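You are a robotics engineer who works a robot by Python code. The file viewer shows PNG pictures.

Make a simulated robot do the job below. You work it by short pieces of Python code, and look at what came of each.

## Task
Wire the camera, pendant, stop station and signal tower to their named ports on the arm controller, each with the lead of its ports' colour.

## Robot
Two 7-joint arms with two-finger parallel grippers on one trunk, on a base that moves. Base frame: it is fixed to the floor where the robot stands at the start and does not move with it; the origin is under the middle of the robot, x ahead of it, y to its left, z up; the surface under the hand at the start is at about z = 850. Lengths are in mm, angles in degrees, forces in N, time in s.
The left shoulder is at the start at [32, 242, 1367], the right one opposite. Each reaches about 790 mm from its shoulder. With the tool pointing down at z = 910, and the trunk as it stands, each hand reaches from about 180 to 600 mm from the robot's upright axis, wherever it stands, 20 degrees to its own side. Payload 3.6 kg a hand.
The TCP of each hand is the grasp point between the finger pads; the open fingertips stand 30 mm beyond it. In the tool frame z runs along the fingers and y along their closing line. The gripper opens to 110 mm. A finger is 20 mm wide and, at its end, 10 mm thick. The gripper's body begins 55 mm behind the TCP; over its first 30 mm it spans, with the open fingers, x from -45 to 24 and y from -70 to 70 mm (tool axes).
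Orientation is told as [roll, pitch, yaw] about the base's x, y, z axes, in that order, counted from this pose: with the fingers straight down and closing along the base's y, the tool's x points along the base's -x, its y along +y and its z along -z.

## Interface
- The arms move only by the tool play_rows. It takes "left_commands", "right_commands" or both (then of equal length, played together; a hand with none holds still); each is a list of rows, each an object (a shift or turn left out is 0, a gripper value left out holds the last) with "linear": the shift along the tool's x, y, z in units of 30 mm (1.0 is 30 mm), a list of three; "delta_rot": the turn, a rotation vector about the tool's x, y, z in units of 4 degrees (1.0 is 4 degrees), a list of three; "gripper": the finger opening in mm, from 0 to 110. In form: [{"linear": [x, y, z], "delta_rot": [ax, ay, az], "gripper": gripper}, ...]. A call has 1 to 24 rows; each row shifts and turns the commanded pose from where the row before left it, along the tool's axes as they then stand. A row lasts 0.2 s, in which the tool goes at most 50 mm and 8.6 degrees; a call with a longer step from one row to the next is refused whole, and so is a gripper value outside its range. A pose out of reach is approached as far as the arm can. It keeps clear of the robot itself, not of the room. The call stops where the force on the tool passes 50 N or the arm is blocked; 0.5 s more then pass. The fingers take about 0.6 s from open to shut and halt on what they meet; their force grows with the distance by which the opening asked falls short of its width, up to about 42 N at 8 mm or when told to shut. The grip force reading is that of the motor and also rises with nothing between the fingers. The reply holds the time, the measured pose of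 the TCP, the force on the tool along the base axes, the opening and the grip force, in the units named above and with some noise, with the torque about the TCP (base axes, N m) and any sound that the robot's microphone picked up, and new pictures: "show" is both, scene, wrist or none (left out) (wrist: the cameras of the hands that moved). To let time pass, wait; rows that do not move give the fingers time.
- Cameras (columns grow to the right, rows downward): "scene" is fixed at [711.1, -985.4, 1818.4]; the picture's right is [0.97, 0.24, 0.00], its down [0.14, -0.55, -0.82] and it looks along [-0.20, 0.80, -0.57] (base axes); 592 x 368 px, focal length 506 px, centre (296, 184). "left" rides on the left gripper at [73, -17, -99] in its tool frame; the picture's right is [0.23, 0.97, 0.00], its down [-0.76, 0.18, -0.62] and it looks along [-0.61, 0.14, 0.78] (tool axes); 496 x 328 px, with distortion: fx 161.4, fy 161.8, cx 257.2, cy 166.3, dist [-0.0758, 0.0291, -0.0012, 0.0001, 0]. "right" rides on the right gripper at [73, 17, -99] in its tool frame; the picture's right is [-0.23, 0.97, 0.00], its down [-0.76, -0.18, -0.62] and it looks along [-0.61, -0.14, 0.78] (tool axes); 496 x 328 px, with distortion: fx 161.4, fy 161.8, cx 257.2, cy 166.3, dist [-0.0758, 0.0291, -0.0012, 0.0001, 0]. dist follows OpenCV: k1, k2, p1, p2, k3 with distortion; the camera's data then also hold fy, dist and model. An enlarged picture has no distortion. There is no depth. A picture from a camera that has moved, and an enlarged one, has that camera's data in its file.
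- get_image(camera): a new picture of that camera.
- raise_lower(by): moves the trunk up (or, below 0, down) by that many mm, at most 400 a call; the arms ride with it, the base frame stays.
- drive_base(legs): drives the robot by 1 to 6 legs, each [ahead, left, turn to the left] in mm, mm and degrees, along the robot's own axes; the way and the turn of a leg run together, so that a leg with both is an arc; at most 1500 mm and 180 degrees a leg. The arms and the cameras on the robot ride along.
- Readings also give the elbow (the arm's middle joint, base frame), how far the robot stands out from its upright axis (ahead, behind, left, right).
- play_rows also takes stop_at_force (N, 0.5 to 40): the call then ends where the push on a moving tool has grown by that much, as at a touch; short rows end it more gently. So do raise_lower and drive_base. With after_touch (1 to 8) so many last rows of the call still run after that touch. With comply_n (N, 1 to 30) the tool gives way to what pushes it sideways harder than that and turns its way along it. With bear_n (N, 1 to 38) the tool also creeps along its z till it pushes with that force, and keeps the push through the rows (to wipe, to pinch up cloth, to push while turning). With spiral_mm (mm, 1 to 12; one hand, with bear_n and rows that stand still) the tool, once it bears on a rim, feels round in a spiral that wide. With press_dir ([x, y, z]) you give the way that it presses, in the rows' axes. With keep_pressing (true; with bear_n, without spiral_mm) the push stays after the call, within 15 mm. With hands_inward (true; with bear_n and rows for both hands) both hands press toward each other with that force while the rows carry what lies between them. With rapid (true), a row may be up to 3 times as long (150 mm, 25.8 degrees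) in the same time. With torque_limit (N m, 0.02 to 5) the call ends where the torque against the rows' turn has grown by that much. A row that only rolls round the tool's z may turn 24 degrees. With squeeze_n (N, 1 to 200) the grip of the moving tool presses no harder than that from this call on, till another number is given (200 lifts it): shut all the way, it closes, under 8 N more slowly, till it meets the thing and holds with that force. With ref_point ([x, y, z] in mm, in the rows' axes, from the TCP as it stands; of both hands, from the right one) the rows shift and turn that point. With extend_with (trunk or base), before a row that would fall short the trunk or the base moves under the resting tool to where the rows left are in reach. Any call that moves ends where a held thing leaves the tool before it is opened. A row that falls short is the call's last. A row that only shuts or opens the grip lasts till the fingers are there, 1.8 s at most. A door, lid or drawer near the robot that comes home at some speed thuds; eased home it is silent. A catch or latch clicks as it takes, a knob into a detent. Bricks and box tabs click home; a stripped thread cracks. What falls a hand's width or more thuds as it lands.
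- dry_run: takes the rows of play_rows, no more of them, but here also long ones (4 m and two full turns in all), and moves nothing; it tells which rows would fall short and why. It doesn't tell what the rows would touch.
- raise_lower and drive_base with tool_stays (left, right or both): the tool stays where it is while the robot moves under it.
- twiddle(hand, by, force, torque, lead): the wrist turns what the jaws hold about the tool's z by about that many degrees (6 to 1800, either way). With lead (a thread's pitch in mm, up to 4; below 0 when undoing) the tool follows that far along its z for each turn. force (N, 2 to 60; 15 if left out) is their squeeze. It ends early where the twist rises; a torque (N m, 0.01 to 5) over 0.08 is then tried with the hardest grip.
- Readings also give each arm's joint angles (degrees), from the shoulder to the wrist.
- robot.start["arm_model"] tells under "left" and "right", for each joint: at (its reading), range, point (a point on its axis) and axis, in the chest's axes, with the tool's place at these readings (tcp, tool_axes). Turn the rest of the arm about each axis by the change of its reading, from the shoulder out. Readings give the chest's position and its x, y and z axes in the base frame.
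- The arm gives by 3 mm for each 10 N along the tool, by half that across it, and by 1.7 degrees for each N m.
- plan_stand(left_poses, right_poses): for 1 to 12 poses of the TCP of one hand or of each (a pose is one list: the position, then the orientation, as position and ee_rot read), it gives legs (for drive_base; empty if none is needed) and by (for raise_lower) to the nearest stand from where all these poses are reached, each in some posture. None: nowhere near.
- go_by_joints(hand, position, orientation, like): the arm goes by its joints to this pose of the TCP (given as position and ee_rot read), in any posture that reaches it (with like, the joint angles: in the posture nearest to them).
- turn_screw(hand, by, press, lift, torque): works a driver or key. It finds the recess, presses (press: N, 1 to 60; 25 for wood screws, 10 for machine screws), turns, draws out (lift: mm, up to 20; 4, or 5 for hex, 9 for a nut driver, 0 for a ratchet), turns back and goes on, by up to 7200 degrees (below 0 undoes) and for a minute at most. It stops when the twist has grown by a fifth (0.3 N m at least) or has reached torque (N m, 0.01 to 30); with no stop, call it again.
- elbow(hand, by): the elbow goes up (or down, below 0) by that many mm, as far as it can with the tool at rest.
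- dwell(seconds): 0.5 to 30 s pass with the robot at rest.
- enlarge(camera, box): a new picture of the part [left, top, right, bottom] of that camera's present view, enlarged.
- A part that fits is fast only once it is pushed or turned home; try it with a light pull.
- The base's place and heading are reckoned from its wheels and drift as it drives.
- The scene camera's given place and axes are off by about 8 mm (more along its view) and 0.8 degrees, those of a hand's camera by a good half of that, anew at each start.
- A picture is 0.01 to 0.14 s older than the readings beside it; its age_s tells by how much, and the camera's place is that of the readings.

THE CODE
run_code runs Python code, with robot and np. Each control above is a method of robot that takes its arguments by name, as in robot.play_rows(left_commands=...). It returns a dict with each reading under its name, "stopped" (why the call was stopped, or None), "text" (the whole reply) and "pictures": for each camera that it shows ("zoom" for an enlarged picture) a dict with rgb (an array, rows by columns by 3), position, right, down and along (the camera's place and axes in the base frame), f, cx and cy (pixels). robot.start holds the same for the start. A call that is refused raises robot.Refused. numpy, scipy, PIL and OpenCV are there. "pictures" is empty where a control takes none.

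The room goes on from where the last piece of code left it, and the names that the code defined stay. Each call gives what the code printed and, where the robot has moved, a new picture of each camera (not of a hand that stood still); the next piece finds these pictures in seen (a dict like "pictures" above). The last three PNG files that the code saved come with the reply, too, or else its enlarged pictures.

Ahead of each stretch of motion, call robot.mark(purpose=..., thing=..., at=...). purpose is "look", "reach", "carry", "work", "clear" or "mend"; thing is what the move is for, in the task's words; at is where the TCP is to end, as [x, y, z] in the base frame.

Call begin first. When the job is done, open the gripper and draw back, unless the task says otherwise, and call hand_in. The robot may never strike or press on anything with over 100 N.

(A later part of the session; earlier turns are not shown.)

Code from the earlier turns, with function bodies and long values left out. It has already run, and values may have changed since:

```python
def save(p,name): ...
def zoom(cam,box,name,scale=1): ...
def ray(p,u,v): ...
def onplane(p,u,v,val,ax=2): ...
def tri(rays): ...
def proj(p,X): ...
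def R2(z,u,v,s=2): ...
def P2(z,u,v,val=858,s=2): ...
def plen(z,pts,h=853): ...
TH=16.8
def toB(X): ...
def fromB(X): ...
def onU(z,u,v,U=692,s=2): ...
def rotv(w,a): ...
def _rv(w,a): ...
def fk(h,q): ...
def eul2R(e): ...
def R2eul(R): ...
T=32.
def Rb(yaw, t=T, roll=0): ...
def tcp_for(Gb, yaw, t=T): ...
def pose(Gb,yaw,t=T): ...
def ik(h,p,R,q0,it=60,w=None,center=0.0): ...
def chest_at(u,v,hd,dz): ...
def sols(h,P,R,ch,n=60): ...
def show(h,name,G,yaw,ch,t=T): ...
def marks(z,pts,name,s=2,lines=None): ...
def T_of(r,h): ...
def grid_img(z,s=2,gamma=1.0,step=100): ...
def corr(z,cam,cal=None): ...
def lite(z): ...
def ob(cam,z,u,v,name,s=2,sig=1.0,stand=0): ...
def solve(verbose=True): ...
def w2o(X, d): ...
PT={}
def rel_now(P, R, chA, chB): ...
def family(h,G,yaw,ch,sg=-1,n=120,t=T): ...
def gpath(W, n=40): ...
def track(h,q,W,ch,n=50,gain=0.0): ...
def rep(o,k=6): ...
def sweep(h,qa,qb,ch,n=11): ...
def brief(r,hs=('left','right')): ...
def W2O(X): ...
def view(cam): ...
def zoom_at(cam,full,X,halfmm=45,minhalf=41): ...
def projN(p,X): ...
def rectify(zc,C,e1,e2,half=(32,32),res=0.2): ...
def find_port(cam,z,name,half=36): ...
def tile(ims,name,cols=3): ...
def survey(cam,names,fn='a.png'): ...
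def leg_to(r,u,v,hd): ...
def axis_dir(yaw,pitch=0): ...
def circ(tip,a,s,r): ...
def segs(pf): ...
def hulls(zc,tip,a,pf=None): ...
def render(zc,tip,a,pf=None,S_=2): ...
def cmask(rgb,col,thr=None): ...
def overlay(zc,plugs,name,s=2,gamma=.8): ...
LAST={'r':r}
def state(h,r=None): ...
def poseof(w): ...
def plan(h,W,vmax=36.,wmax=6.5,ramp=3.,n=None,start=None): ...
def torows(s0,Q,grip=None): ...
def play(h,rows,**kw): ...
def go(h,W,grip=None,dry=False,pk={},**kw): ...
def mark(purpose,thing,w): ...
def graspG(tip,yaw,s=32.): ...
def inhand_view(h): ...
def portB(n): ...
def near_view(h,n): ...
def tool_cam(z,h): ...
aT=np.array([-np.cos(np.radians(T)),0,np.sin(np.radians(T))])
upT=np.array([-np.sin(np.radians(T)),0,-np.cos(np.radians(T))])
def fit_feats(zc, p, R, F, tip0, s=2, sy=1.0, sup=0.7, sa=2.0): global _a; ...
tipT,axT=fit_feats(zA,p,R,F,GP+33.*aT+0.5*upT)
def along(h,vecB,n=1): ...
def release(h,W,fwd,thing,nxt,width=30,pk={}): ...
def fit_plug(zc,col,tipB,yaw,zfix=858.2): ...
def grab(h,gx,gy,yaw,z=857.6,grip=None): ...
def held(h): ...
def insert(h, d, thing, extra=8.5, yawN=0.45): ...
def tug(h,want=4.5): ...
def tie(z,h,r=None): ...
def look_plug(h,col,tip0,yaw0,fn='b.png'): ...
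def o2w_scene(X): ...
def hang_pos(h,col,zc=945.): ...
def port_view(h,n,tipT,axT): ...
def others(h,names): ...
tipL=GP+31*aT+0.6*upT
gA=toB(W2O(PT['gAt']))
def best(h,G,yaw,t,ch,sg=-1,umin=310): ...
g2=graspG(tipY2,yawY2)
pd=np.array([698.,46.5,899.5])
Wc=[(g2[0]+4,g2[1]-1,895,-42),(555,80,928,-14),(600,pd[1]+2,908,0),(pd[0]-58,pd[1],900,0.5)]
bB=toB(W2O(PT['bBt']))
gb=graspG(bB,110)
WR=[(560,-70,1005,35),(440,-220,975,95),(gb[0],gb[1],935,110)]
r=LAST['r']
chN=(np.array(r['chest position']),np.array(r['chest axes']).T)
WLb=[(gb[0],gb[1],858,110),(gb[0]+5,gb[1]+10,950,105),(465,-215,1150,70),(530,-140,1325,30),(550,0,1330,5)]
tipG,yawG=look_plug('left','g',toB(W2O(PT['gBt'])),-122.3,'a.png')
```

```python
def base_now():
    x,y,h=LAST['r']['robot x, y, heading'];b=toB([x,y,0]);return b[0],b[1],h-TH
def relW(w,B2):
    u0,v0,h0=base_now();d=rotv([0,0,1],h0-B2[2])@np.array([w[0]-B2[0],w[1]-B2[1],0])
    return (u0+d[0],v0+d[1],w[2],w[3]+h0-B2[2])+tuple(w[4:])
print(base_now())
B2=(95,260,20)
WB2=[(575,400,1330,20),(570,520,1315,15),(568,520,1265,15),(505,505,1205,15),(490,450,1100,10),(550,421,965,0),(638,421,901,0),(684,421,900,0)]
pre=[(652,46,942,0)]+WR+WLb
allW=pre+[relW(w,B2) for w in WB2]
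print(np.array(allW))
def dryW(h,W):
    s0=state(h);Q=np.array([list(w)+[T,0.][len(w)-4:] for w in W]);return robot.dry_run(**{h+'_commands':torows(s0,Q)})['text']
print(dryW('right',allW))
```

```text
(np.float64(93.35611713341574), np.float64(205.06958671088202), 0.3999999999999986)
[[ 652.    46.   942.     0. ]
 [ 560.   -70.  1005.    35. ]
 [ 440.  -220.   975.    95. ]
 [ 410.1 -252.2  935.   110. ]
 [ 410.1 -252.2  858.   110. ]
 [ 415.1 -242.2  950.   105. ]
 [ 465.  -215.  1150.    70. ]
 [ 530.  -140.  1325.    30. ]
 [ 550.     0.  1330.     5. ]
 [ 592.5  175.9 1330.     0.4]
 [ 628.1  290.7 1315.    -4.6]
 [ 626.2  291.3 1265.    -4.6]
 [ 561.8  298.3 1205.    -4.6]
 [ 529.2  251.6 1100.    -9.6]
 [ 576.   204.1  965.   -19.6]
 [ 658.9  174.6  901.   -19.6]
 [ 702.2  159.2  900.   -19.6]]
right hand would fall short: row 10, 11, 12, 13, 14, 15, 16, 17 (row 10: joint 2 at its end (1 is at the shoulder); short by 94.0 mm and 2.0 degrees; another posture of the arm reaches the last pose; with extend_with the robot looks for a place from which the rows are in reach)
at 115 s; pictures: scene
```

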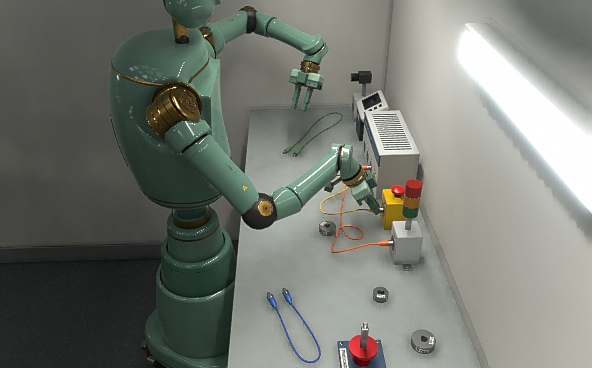

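```python
tail=[relW(w,B2) for w in WB2]
apps={'low':[(652,46,942,0),(560,-70,1005,35),(440,-220,975,95)],
      'fwd':[(652,46,942,0),(600,0,1010,50),(520,-100,1000,100),(440,-220,975,108)],
      'high':[(652,46,942,0),(610,30,1100,40),(540,-80,1100,90),(440,-220,1000,108)]}
lifts={'a':[(430,-230,950,100),(500,-190,1080,75),(540,-150,1250,50),(560,-80,1330,25),(570,30,1330,5)],
       'b':[(450,-210,930,105),(500,-170,1050,100),(510,-150,1250,80),(540,-80,1330,45),(570,30,1330,10)],
       'c':[(470,-230,920,90),(550,-200,1020,60),(560,-170,1250,40),(570,-80,1330,20),(580,30,1330,5)],
       'd':[(440,-180,930,108),(470,-130,1050,100),(490,-120,1250,80),(520,-60,1330,45),(570,30,1330,10)]}
for an,a in apps.items():
    for ln,l in lifts.items():
        print(an,ln,dryW('right',[(676,46,900,0)]+a+[(gb[0],gb[1],935,110),(gb[0],gb[1],858,110)]+l+tail)[:150])
```

```text
low a every row is in reach
low b right hand would fall short: row 9 (row 9: joint 5 at its end (1 is at the shoulder); short by 16.0 mm and 1.0 degrees; another posture of the arm rea
low c every row is in reach
low d every row is in reach
fwd a every row is in reach
fwd b right hand would fall short: row 10 (row 10: joint 5 at its end (1 is at the shoulder); short by 16.0 mm and 1.0 degrees; another posture of the arm r
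fwd c every row is in reach
fwd d every row is in reach
high a every row is in reach
high b right hand would fall short: row 10 (row 10: joint 5 at its end (1 is at the shoulder); short by 16.0 mm and 1.0 degrees; another posture of the arm r
high c every row is in reach
high d every row is in reach
at 115 s; pictures: scene
```

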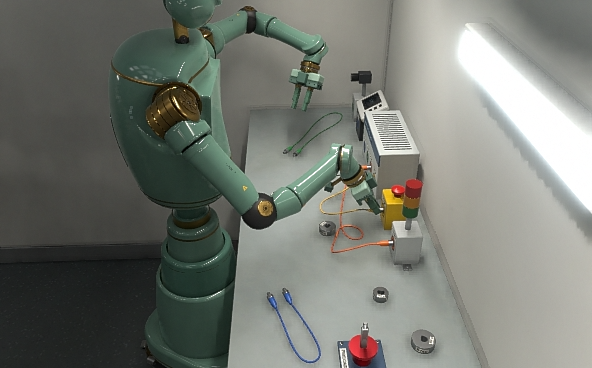

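```python
r=release('right',[(595,-10,1000,45),(515,-120,990,95),(440,-222,965,108),(gb[0],gb[1],925,110)],3.5,'yellow lead, plug in the stop station',('reach','blue lead, plug for the PENDANT port',(gb[0],gb[1],858,110)))
tipB_,yawB_=look_plug('right','b',bB,110,'a.png')
gx,gy=graspG(tipG,yawG)
pc=np.array([693.5,743,900])
WG=[(gx+5,gy+8,930,-115),(500,540,1080,-70),(520,660,1090,-20),(560,735,990,0),(595,pc[1],925,0),(pc[0]-58,pc[1],901,0.5),(pc[0]-12,pc[1],900,0.5)]
print(dryW('left',[(gx,gy,858,yawG)]+WG))
chN=(np.array(r['chest position']),np.array(r['chest axes']).T)
rep(track('left',r['left_joint angles'],[tuple(state('left')[:4]),(gx,gy,858,yawG)]+WG,chN,gain=0),10)
```

```text
t 116.1 stopped None base [29.7, 223.2, 17.1] chest [56.3, 231.1, 1269.3]
  right G [674.4  46.6 899.6] rpy [  0.1 -31.9   0.6] F [-0.9  0.5 -1.1] w 30.4 0.0 q [ 43.  22. -46.  89.  49. -93.  70.] elb [ 340. -136. 1047.]
   ["right joints allow a turn about the tool's z of: [140.0, -270.0]"]
rows 25
t 121.3 stopped None base [29.9, 223.2, 17.1] chest [55.9, 230.1, 1270.8]
  right G [ 412.7 -251.1  928.3] rpy [ -0.2 -32.2 109.7] F [ 0.1  0.9 -1. ] w 30.4 0.1 q [   2.   73.   -8.   89.  139. -110.  -76.] elb [ 163. -332. 1174.]
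   ["right joints allow a turn about the tool's z of: [260.0, -130.0]"]
t 121.9 stopped None base [29.9, 223.2, 17.1] chest [56.0, 230.1, 1270.8]
  right G [ 409.1 -253.5  923.3] rpy [ -0.1 -32.1 109.8] F [-0.4  0.2  0. ] w 30.4 0.1 q [   2.   73.   -8.   88.  139. -110.  -76.] elb [ 165. -334. 1175.]
   ["right joints allow a turn about the tool's z of: [260.0, -130.0]"]
plug [ 397.9 -222.1  858.2] 108.0 0.055
every row is in reach
  maxerr 0.0 minmargin 16 max elbow v 759 min elbow z 1201
     [ 462.  474. 1031. -122.] [  99.   67. -105.  107.  148.  -92.  -63.] [ 283.  724. 1272.] 0.0
     [ 456.  466.  876. -123.] [  79.   59. -107.   96.  134.  -71.  -81.] [ 311.  700. 1210.] 0.0
     [ 458.  469.  898. -119.] [  81.   62. -107.   99.  134.  -72.  -76.] [ 301.  709. 1222.] 0.0
     [ 476.  495. 1012.  -98.] [  96.   75. -105.  109.  139.  -77.  -53.] [ 245.  740. 1264.] 0.0
     [ 496.  528. 1073.  -77.] [ 104.   83. -102.  112.  137.  -78.  -31.] [ 205.  752. 1275.] 0.0
     [ 507.  576. 1086.  -52.] [ 106.   90. -101.  115.  127.  -73.  -11.] [ 165.  758. 1270.] 0.0
     [ 513.  625. 1089.  -32.] [ 107.   95. -100.  116.  117.  -71.    6.] [ 140.  759. 1265.] 0.0
     [ 534.  698. 1059.   -9.] [ 104.   95. -103.  110.  101.  -64.   25.] [ 138.  759. 1263.] 0.0
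     [575. 741. 956.   0.] [  94.   84. -113.   92.   91.  -41.   25.] [ 199.  753. 1258.] 0.0
     [682. 743. 900.   0.] [  82.   58. -110.   57.  114.  -34.    3.] [ 318.  698. 1220.] 0.0
at 122 s; pictures: scene, right, a.png
```

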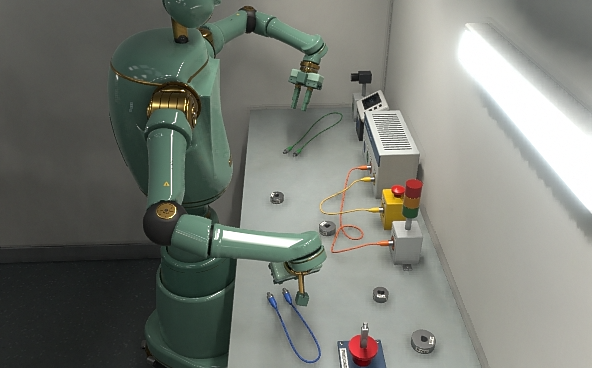

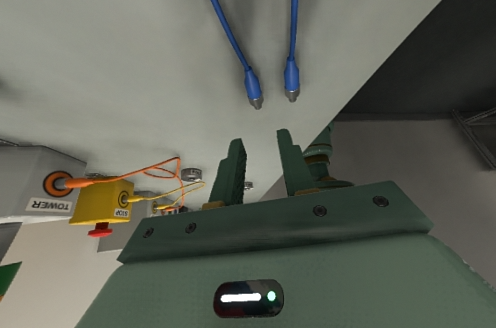

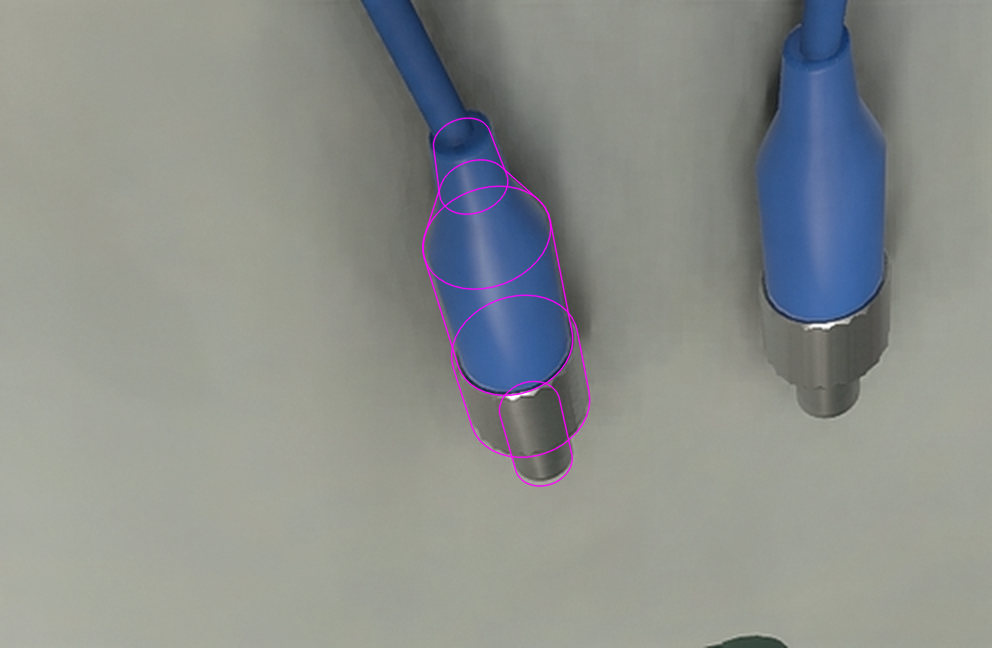

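```python
mark('reach','green lead, plug for the camera',(gx,gy,858,yawG))
r=go('left',[(gx,gy,930,yawG),(gx,gy,895,yawG)],grip=28,pk=dict(vmax=28))
tipG,yawG=look_plug('left','g',tipG,yawG,'a.png')
gx,gy=graspG(tipG,yawG)
WG=[(gx+6,gy+8,930,-115),(505,540,1070,-70),(560,650,1080,-20),(588,735,985,0),(607,pc[1],925,0),(pc[0]-58,pc[1],901,0.5)]
print(dryW('left',[(gx,gy,858,yawG)]+WG+[(pc[0]-12,pc[1],900,0.5)]))
```

```text
rows 8
t 124.0 stopped None base [29.9, 223.2, 17.1] chest [56.0, 230.3, 1270.6]
  left G [455.1 465.2 894.5] rpy [  -0.1  -32.2 -122.8] F [-0.8  0.2  0.1] w 28.3 0.0 q [  81.   61. -107.   98.  135.  -74.  -78.] elb [ 309.  703. 1219.]
   ["left joints allow a turn about the tool's z of: [100.0, -270.0]"]
plug [440.1 439.  858.2] -120.4 0.141
every row is in reach
at 124 s; pictures: scene, left, a.png
```

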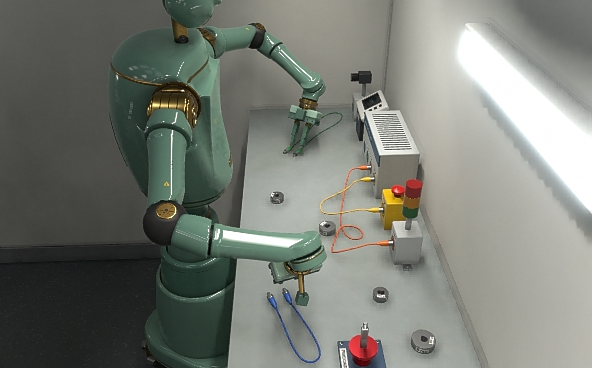

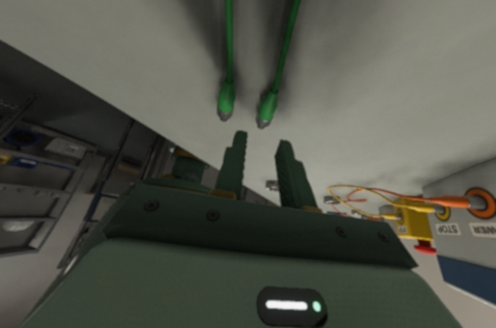

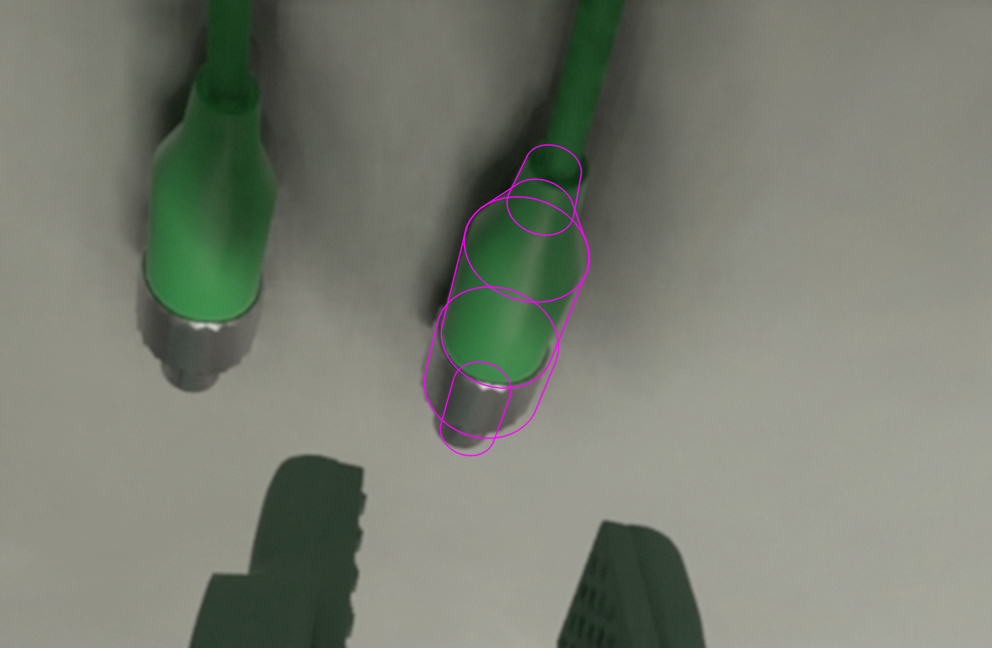

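```python
gx,gy=graspG((439.5,440),-122.4)
r=grab('left',gx,gy,-122.4,z=858)
if held('left'):
    mark('carry','green lead, plug for the camera',(pc[0]-20,pc[1],900,0.5))
    r=go('left',[(gx+6,gy+8,930,-115),(505,540,1070,-70),(560,640,1080,-20),(580,700,1020,0)],pk=dict(n=24,ramp=2.5))
    print(r['stands out']);others('left',['dP','dC'])
    zs=zoom('scene',[270,60,390,170],'b.png',2)
```

```text
t 125.9 stopped None base [29.9, 223.2, 17.1] chest [56.0, 230.2, 1270.6]
  left G [458.5 467.3 858. ] rpy [  -0.1  -31.6 -122.2] F [-0.2 -0.1  0.8] w 14.0 42.2 q [  76.   58. -106.   94.  132.  -70.  -82.] elb [ 311.  695. 1199.]
   ["left joints allow a turn about the tool's z of: [100.0, -270.0]"]
rows 24
t 131.1 stopped None base [29.9, 223.2, 17.1] chest [56.7, 229.4, 1268.5]
  left G [ 578.6  699.3 1019.9] rpy [ -0.1 -32.2   0.2] F [ 0.  -0.3 -0.4] w 14.1 41.6 q [ 92.  86. -99. 103.  90. -57.  38.] elb [ 190.  755. 1261.]
   ["left joints allow a turn about the tool's z of: [210.0, -130.0]"]
[506.0, 323.0, 610.0, 624.0]
   dP [692.4 596.9 901. ] map [692.4 597.5 899.2] {'off': (np.float64(0.6), np.float64(-1.8)), 'r': array([10.7, 17.8]), 'n': [72, 72], 'rms': 0.02, 'score': 40}
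   dC [690.9 745.4 901.6] map [690.9 747.1 899.3] {'off': (np.float64(1.7), np.float64(-2.3)), 'r': array([10.6, 17.7]), 'n': [66, 56], 'rms': 0.02, 'score': 23}
at 131 s; pictures: scene, left, b.png
```

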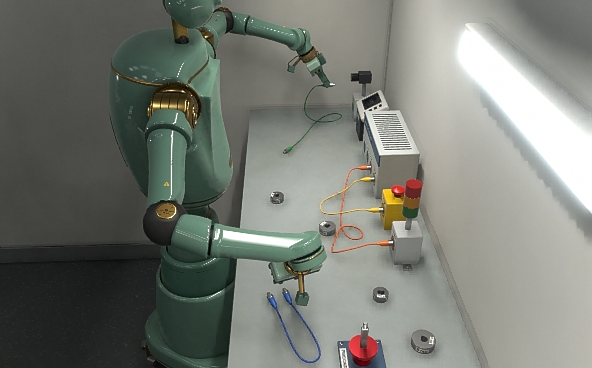

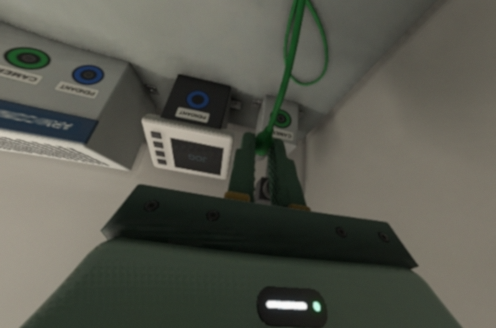

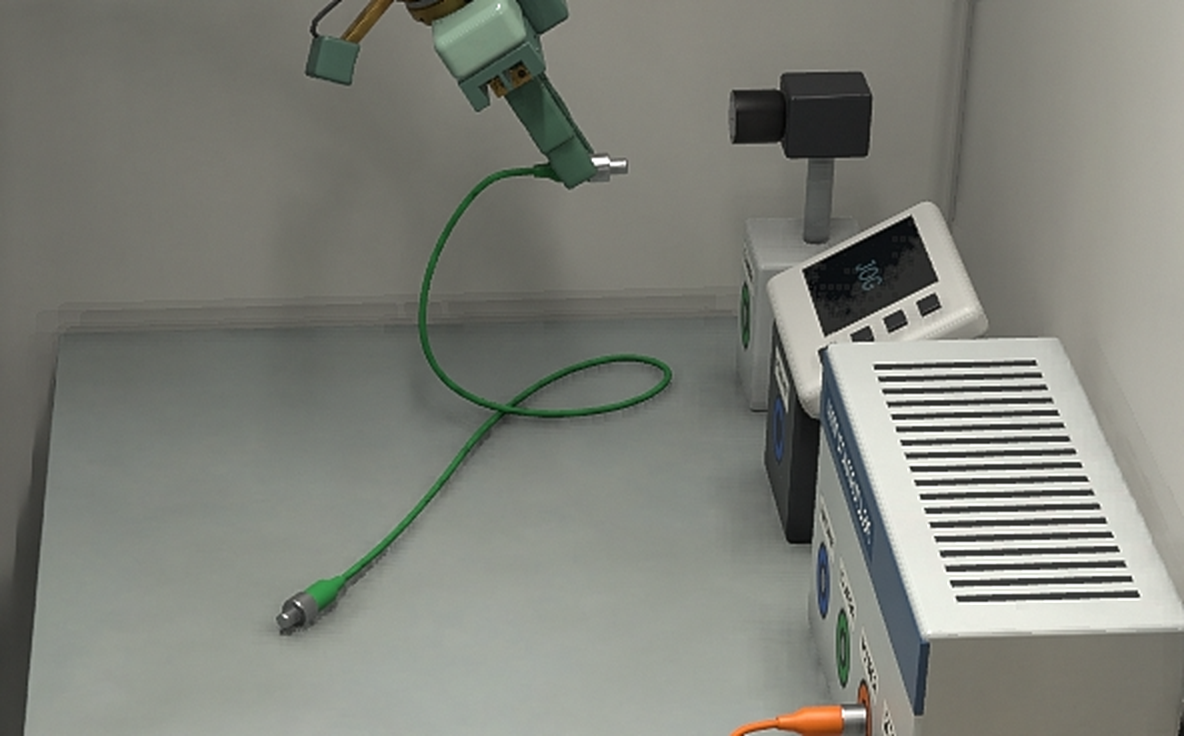

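```python
pc=np.array([694,746,899.7])
r=go('left',[(596,738,945,0),(612,pc[1],910,0.5),(pc[0]-58,pc[1],900,0.5)],pk=dict(vmax=28));print(r['stands out'])
others('left',['dP'])
zA,X=port_view('left','dC',tipL,aT)
```

```text
rows 9
t 133.2 stopped None base [29.9, 223.2, 17.1] chest [56.8, 229.4, 1268.5]
  left G [636.2 746.7 899.6] rpy [  0.2 -31.8   0.4] F [0.1 0.3 0.1] w 14.1 42.1 q [  77.   69. -101.   71.   98.  -35.   14.] elb [ 269.  726. 1219.]
   ["left joints allow a turn about the tool's z of: [180.0, -160.0]"]
[563.0, 323.0, 597.0, 624.0]
   dP [692.4 598.7 899.9] map [692.4 597.5 899.2] {'off': (np.float64(-1.2), np.float64(-0.7)), 'r': array([10.6, 17.6]), 'n': [72, 72], 'rms': 0.04, 'score': 40}
dC [690.9 746.5 899.9] {'off': (np.float64(0.6), np.float64(-0.6)), 'r': array([10.7, 17.7]), 'n': [20, 21], 'rms': 0.04, 'score': 9} tip [667.2 747.  900.1]
at 133 s; pictures: scene, left, a.png, c.png, b.png
```

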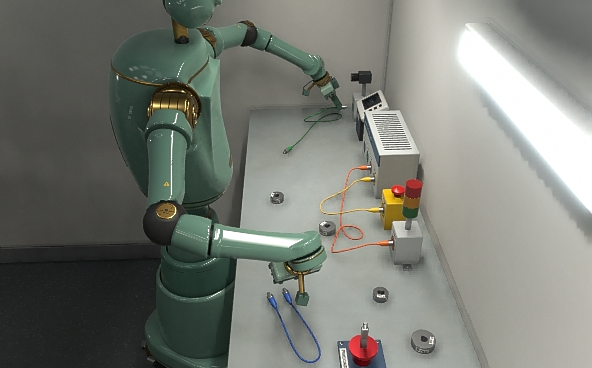

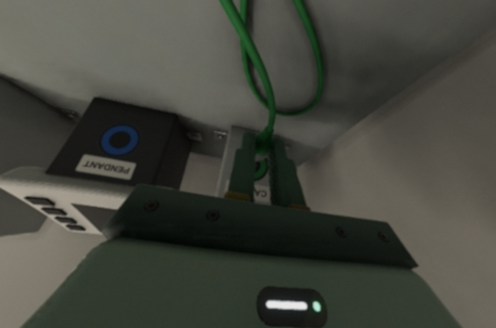

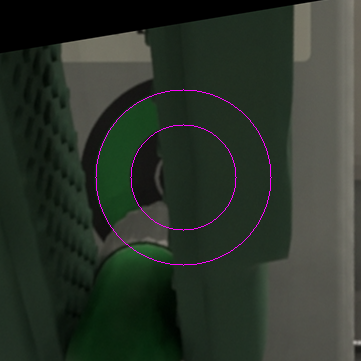

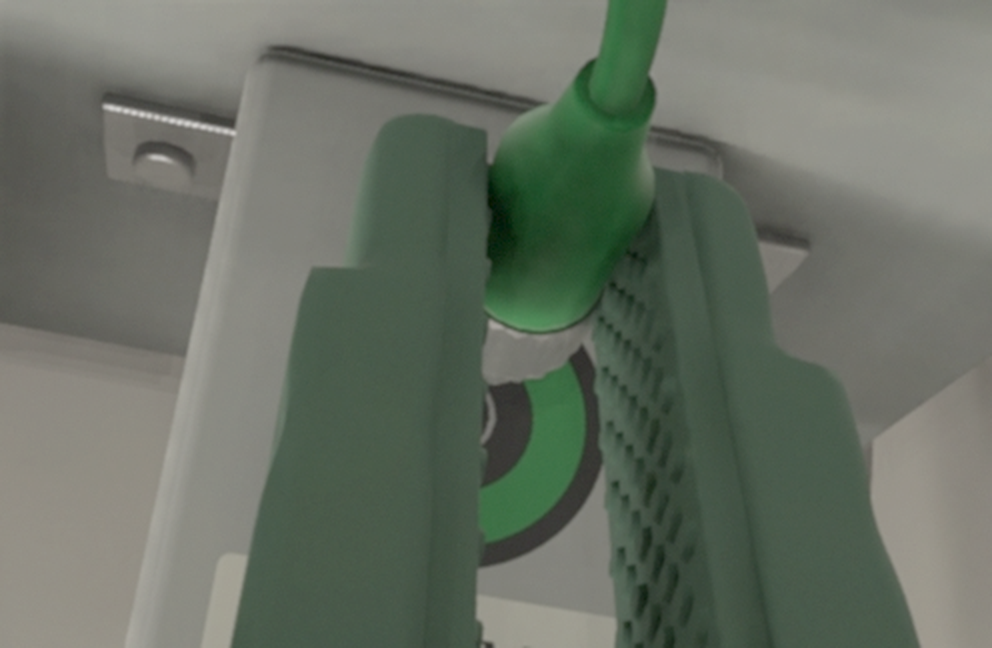

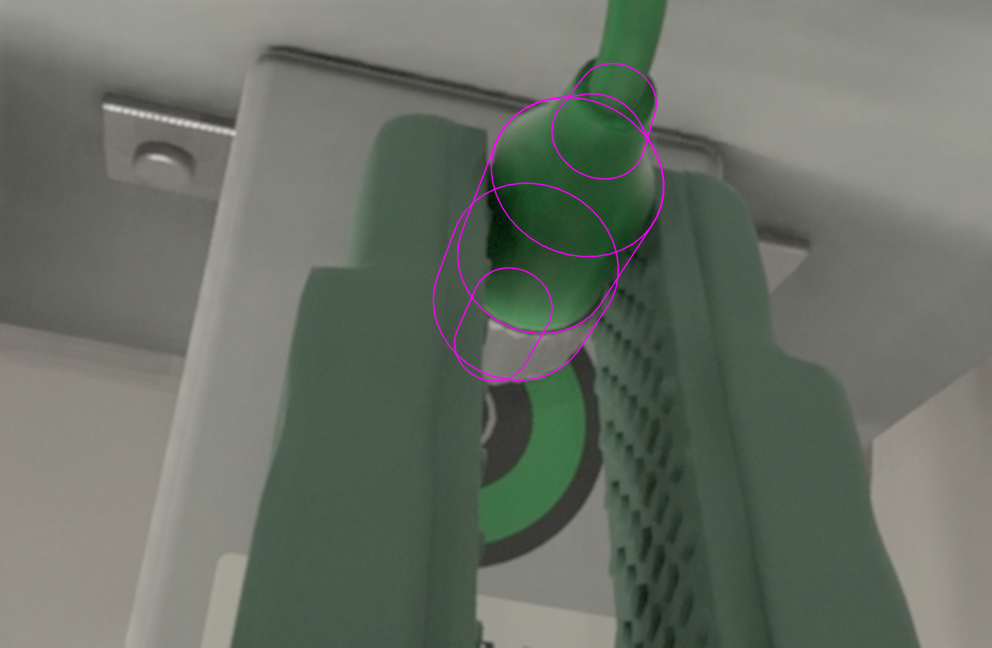

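```python
r=insert('left',np.array([25.7,-0.1,-0.8]),'green lead, plug into the camera',extra=9)
if 'snap' in r['text']: r=tug('left',6.5)
zs=zoom('scene',[320,80,380,130],'b.png',2)
```

```text
t 137.0 stopped stopped in row 15 (left hand): the force on the tool changed by as much as was asked; the commanded pose now lies on the row's line, as far along as the tool got base [30.0, 223.3, 17.1] chest [54.7, 229.5, 1269.9]
  left G [671.4 745.5 899.5] rpy [  0.2 -30.9   0. ] F [-8.6  0.4  4.2] w 14.1 42.1 q [ 77.  60. -99.  59. 108. -39.   6.] elb [ 305.  706. 1207.]
   ["left joints allow a turn about the tool's z of: [180.0, -190.0]", 'heard: snap', "stopped in row 15 (left hand): the force on the tool changed by as much as was asked; the commanded pose now lies on the row's line, as far along as the tool got"]
   advanced 35.2 expected 37.7
t 138.0 stopped None base [30.0, 223.3, 17.1] chest [56.5, 230.2, 1269.0]
  left G [671.1 746.8 899.1] rpy [  0.3 -32.4   0.2] F [5.5 2.7 2.2] w 14.1 41.7 q [  77.   62. -100.   61.  106.  -36.    7.] elb [ 303.  708. 1209.]
   ["left joints allow a turn about the tool's z of: [180.0, -190.0]"]
   moved -0.3
at 138 s; pictures: scene, left, b.png
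```

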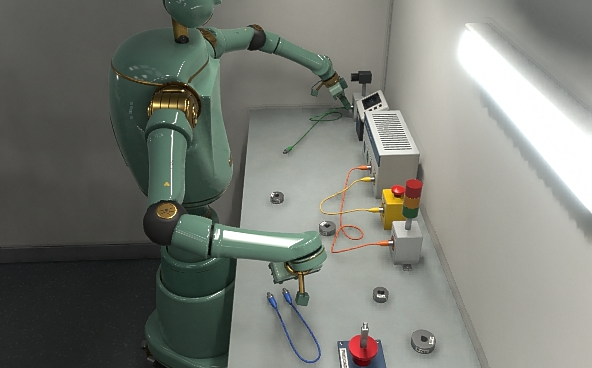

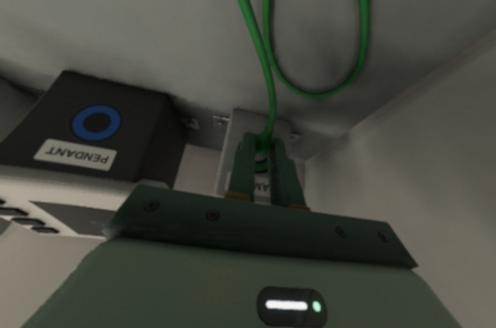

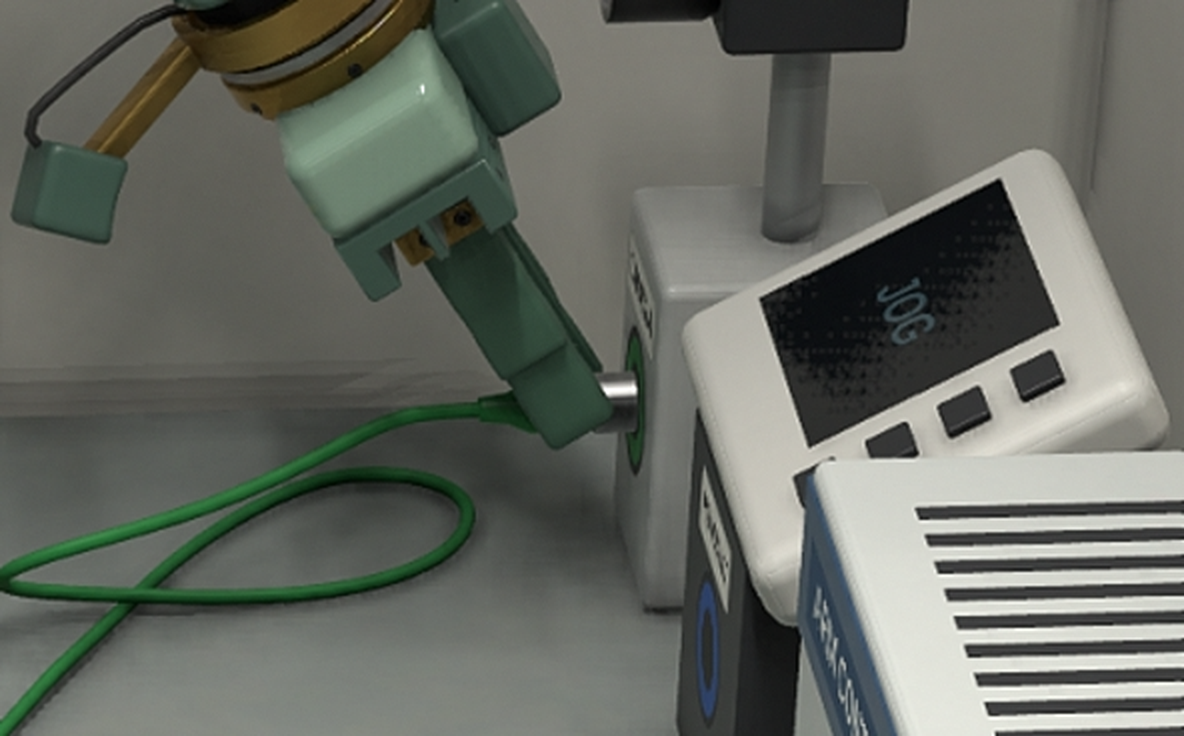

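```python
ga=graspG(gA,-123.4);pcc=np.array([695.5,351,899.7])
WA=[(595,665,1000,-25),(500,540,990,-90),(ga[0]+2,ga[1]+2,945,-122),(ga[0],ga[1],905,-123.4)]
WA2=[(ga[0]+12,ga[1],925,-112),(510,420,965,-55),(580,358,925,-8),(605,pcc[1],906,0),(pcc[0]-58,pcc[1],900,0.5)]
print(dryW('left',[(648,746,942,0)]+WA+[(ga[0],ga[1],858,-123.4)]+WA2+[(684,351,900,0)]))
r=LAST['r'];chN=(np.array(r['chest position']),np.array(r['chest axes']).T)
o=track('left',r['left_joint angles'],[tuple(state('left')[:4]),(648,746,942,0)]+WA+[(ga[0],ga[1],858,-123.4)]+WA2,chN,gain=0);rep(o,10)
```

```text
every row is in reach
  maxerr 0.0 minmargin 19 max elbow v 751 min elbow z 1168
     [671. 747. 899.   0.] [ 77.  62. -99.  60. 107. -37.   6.] [ 302.  707. 1209.] 0.0
     [605. 684. 996. -18.] [ 89.  80. -99.  91. 107. -51.   4.] [ 222.  748. 1255.] 0.0
     [561. 614. 999. -48.] [ 88.  82. -97.  99. 123. -58. -25.] [ 211.  750. 1255.] 0.0
     [514. 554. 992. -82.] [ 86.  78. -96. 100. 137. -73. -50.] [ 230.  745. 1251.] 0.0
     [ 446.  504.  971. -113.] [ 84.  74. -98. 108. 139. -83. -66.] [ 247.  739. 1242.] 0.0
     [ 427.  489.  888. -119.] [  74.   68. -101.  103.  130.  -73.  -77.] [ 269.  725. 1212.] 0.0
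     [461. 473. 951. -91.] [ 81.  75. -99. 114. 124. -62. -47.] [ 241.  740. 1237.] 0.0
     [508. 422. 965. -56.] [  84.   69. -101.  124.   87.  -49.   13.] [ 271.  728. 1236.] 0.0
     [545. 382. 950. -28.] [ 79.  56. -99. 124.  62. -65.  71.] [ 329.  688. 1210.] 0.0
     [638. 351. 900.   0.] [ 74.  34. -96.  98.  60. -78. 101.] [ 396.  595. 1168.] 0.0
at 138 s; pictures: scene
```

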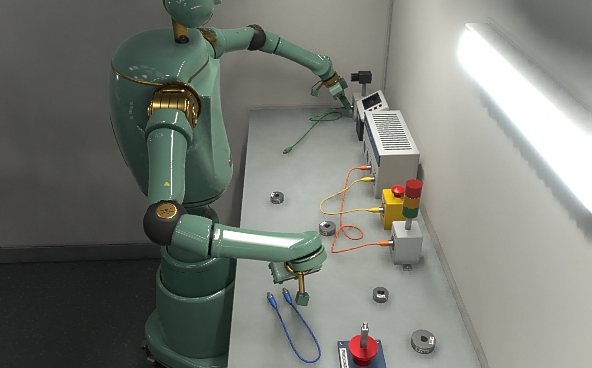

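```python
r=release('left',WA,2,'green lead, plug in the camera',('reach','green lead, plug for the CAMERA port',(ga[0],ga[1],858,-123.4)),pk=dict(n=24,ramp=2.5))
tipG,yawG=look_plug('left','g',gA,-123.4,'a.png')
```

```text
t 138.8 stopped None base [29.8, 223.2, 17.2] chest [55.8, 230.5, 1269.2]
  left G [670.  746.8 898.5] rpy [ -0.3 -31.8   0.5] F [ 0.7 -0.3 -0.5] w 30.1 0.1 q [ 76.  62. -99.  60. 107. -37.   6.] elb [ 302.  712. 1210.]
   ["left joints allow a turn about the tool's z of: [180.0, -190.0]"]
rows 24
t 144.0 stopped None base [29.9, 223.2, 17.1] chest [55.4, 230.4, 1271.4]
  left G [423.1 487.3 902.8] rpy [  -0.2  -31.7 -123.3] F [-0.5  0.  -0.6] w 30.1 0.0 q [ 74.  68. -99. 105. 131. -78. -76.] elb [ 273.  729. 1215.]
   ["left joints allow a turn about the tool's z of: [100.0, -260.0]"]
plug [404.5 461.  858.2] -126.5 0.139
at 144 s; pictures: scene, left, a.png
```

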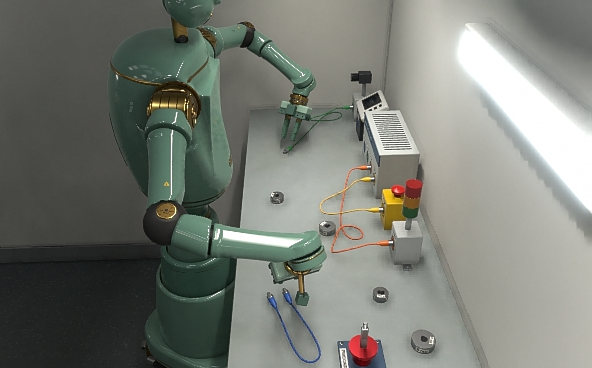

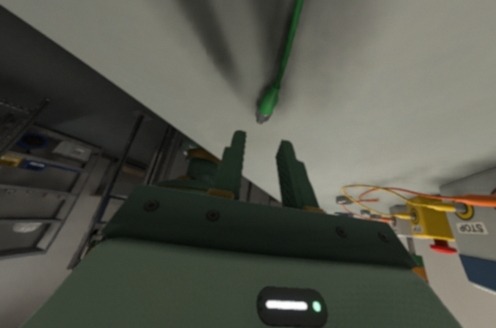

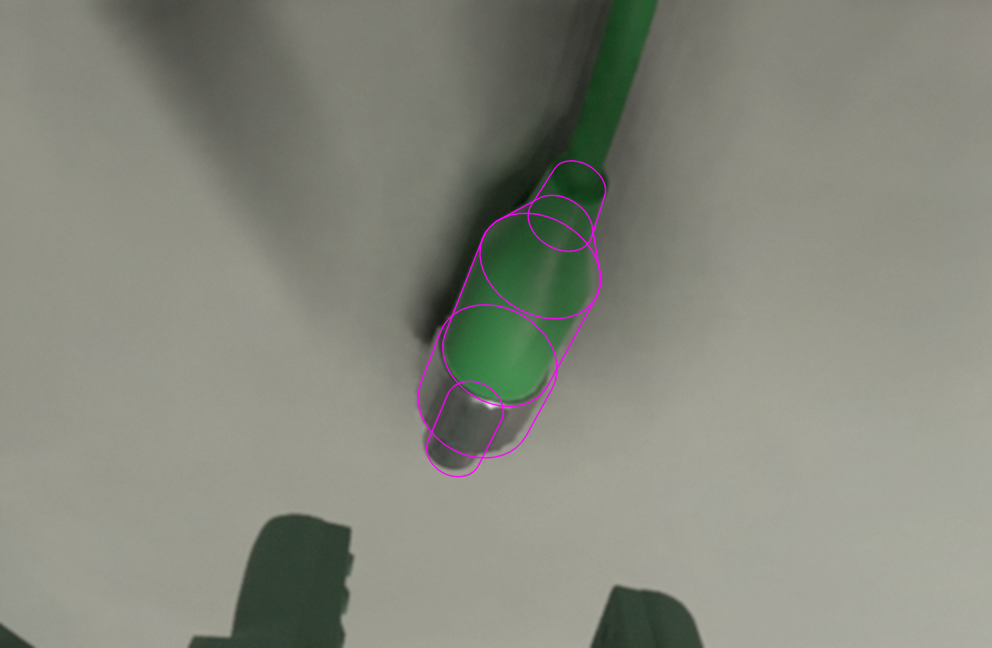

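```python
ga=graspG((405,462),-126)
r=grab('left',ga[0],ga[1],-126,z=858)
if held('left'):
    mark('carry','green lead, plug for the CAMERA port',(pcc[0]-20,pcc[1],900,0.5))
    r=go('left',[(ga[0]+12,ga[1],920,-114),(505,415,955,-55),(575,358,925,-8),(605,pcc[1],906,0),(pcc[0]-58,pcc[1],900,0.5)],pk=dict(n=24,ramp=2.5))
    others('left',['cS','cP'])
    zA,X=port_view('left','cC',tipL,aT)
```

```text
t 145.8 stopped None base [29.9, 223.2, 17.1] chest [55.5, 230.4, 1271.4]
  left G [423.3 488.4 860.5] rpy [   0.   -32.3 -126.1] F [-0.2 -0.7 -0.2] w 14.5 41.9 q [ 69.  64. -98.  98. 130. -75. -83.] elb [ 280.  713. 1192.]
   ["left joints allow a turn about the tool's z of: [90.0, -270.0]"]
rows 24
t 151.1 stopped None base [29.9, 223.2, 17.1] chest [55.7, 229.7, 1269.3]
  left G [636.3 350.4 897.4] rpy [  0.  -32.3   0.8] F [ 0.2  0.4 -0.2] w 14.5 41.8 q [ 72.  34. -93.  98.  58. -79. 100.] elb [ 390.  595. 1157.]
   ["left joints allow a turn about the tool's z of: [300.0, -130.0]"]
   cS [696.1 211.2 898.5] map [696.1 213.  899.3] {'off': (np.float64(1.8), np.float64(0.7)), 'r': array([10.8, 17.9]), 'n': [53, 62], 'rms': 0.02, 'score': 28}
   cP [694.1 420.8 898.9] map [694.1 422.6 899.2] {'off': (np.float64(1.9), np.float64(0.3)), 'r': array([10.7, 17.8]), 'n': [58, 50], 'rms': 0.01, 'score': 28}
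cC [694.8 351.2 898.8] {'off': (np.float64(1.5), np.float64(0.5)), 'r': array([10.7, 17.8]), 'n': [25, 23], 'rms': 0.02, 'score': 12} tip [667.3 350.9 898.1]
at 151 s; pictures: scene, left, a.png, c.png, b.png
```

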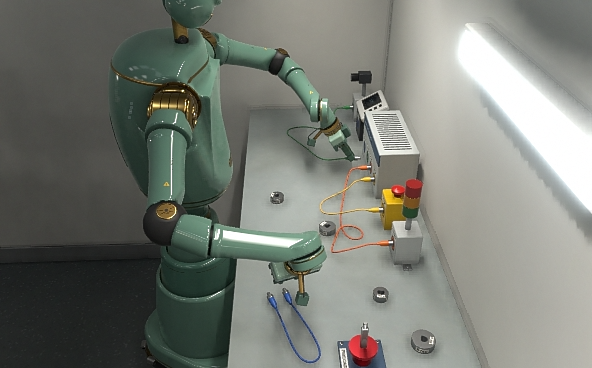

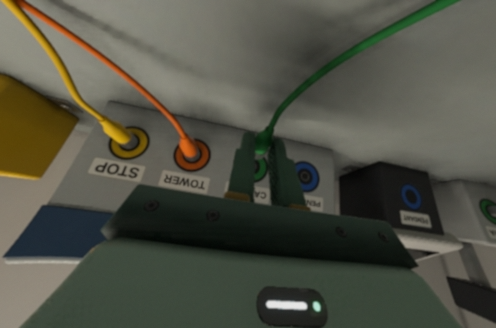

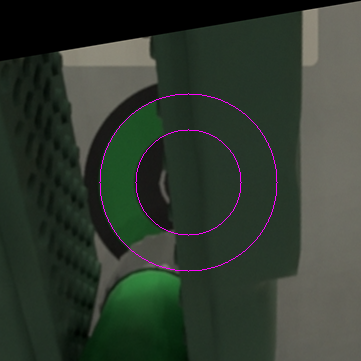

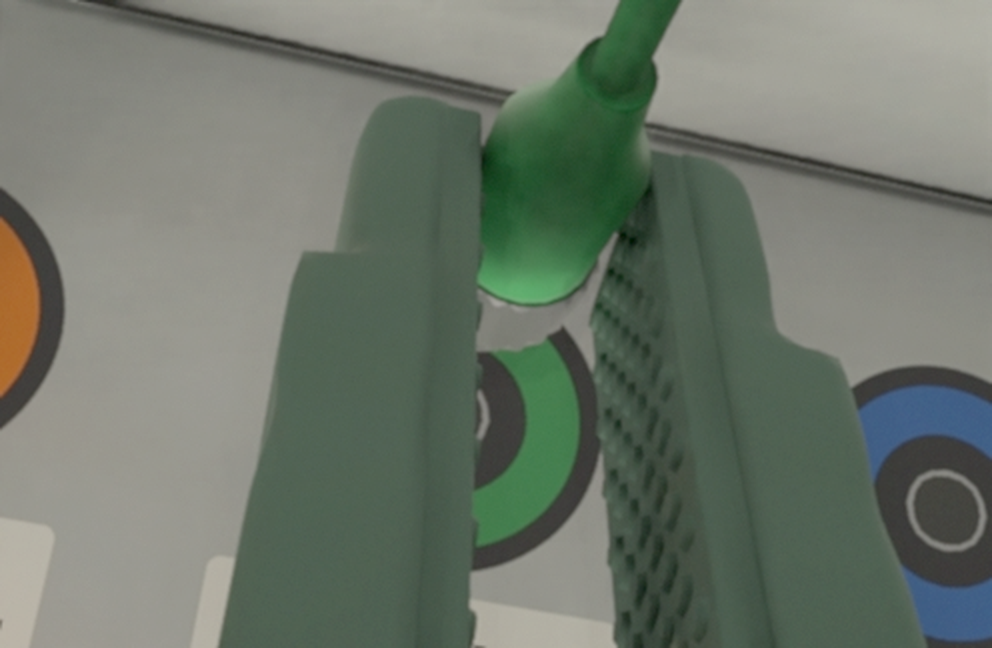

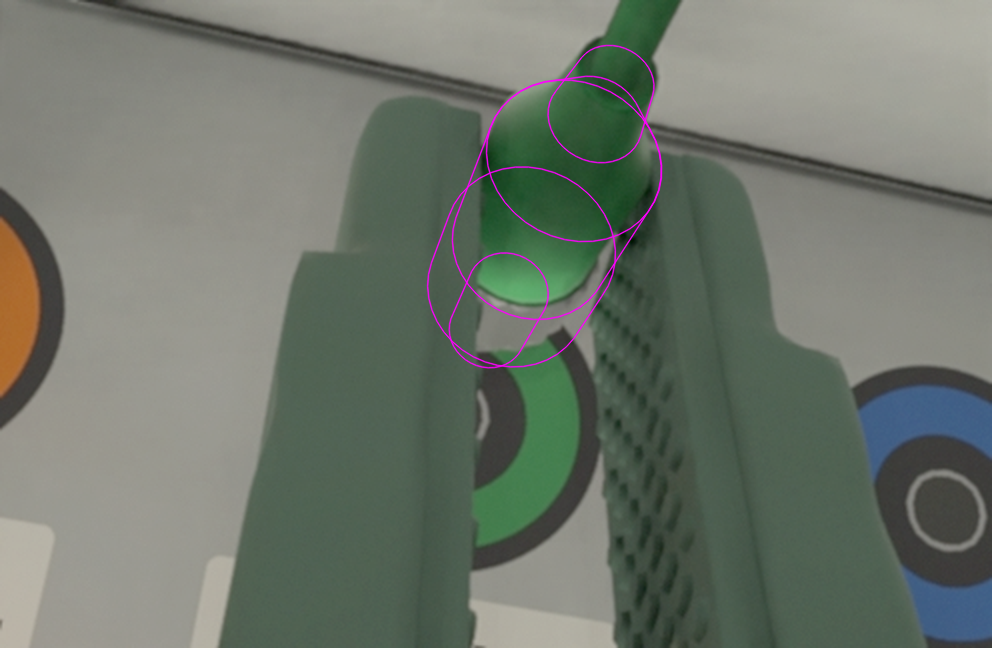

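```python
p,R=T_of(LAST['r'],'left')
F=[(54.3,3.3,[(578,68),(585,88),(605,104),(630,109),(652,95),(657,72),(598,39),(583,50)]),(23.3,7.8,[(480,287),(500,299),(530,304),(560,298),(585,280),(598,260)]),(12,8.5,[(525,348),(545,340),(565,323)]),(0.6,4.3,[(480,352),(497,351)])]
t2,a2=fit_feats(zA,p,R,F,tipL-1.0*upT,sup=1.0,sy=.6)
overlay(zA,[(p+R@t2,R@a2)],'b.png',gamma=.6)
print('tip',toB(p+R@t2),'axis',np.round(toB(R@a2),3).tolist(),'port',toB(X))
```

```text
fit [ 1.7 -1.  -1.4 -1.5 -0.5] res [ 0.1 -0.   0.1 -0.4 -0.1 -0.1  0.5  0.2 -0.1 -0.2  0.5  0.8  0.9  0.3
  0.5  0.5  0.3 -0.4 -1.   0.9 -1.6 -1.4 -1.  -0.2]
tip [669.  349.9 895.8] axis [1.0, -0.013, -0.004] port [694.8 351.2 898.8]
at 151 s; pictures: b.png
```

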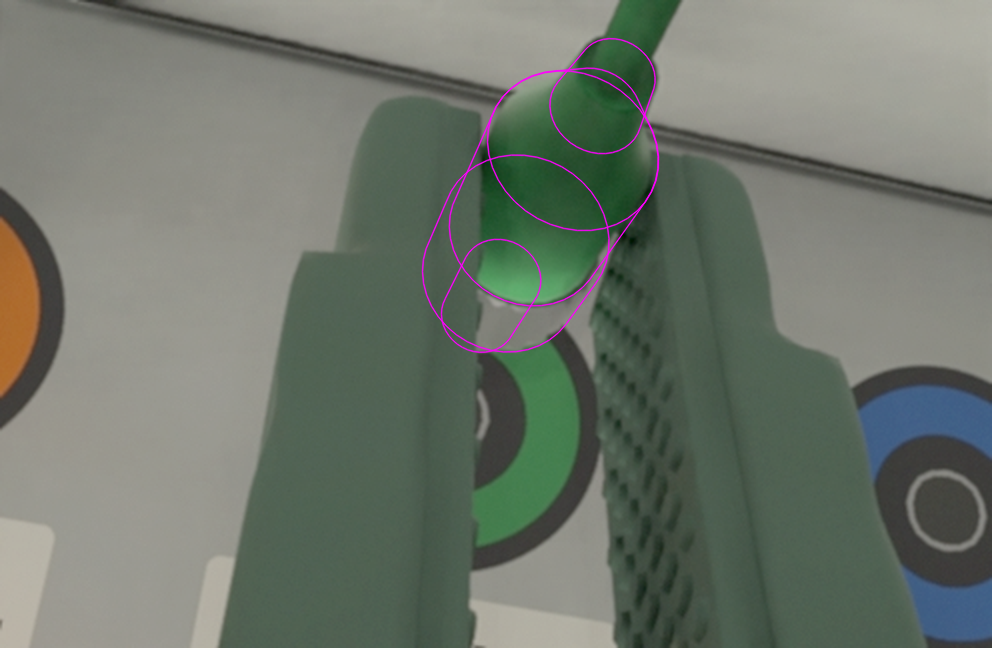

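```python
r=insert('left',np.array([26.2,1.2,2.7]),'green lead, plug into the CAMERA port',extra=8.5)
if 'snap' in r['text']: r=tug('left',6.5)
zs=zoom('scene',[270,95,400,185],'b.png',2)
```

```text
t 154.8 stopped stopped in row 15 (left hand): the force on the tool changed by as much as was asked; the commanded pose now lies on the row's line, as far along as the tool got base [30.1, 223.3, 17.1] chest [54.6, 230.4, 1269.3]
  left G [672.  351.8 901.6] rpy [ -0.1 -31.1   0.6] F [-7.4  1.4  1.2] w 14.4 42.6 q [ 74.  30. -93.  88.  62. -74.  92.] elb [ 404.  580. 1167.]
   ["left joints allow a turn about the tool's z of: [290.0, -130.0]", 'heard: snap', "stopped in row 15 (left hand): the force on the tool changed by as much as was asked; the commanded pose now lies on the row's line, as far along as the tool got"]
   advanced 35.8 expected 38.2
t 155.9 stopped None base [30.0, 223.2, 17.1] chest [57.0, 230.2, 1270.3]
  left G [671.8 350.5 899.4] rpy [ -0.1 -32.4   0.6] F [ 6.  -3.8  0.3] w 14.4 42.5 q [ 74.  31. -93.  89.  60. -75.  94.] elb [ 403.  582. 1164.]
   ["left joints allow a turn about the tool's z of: [290.0, -130.0]"]
   moved -0.3
at 156 s; pictures: scene, left, b.png
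```

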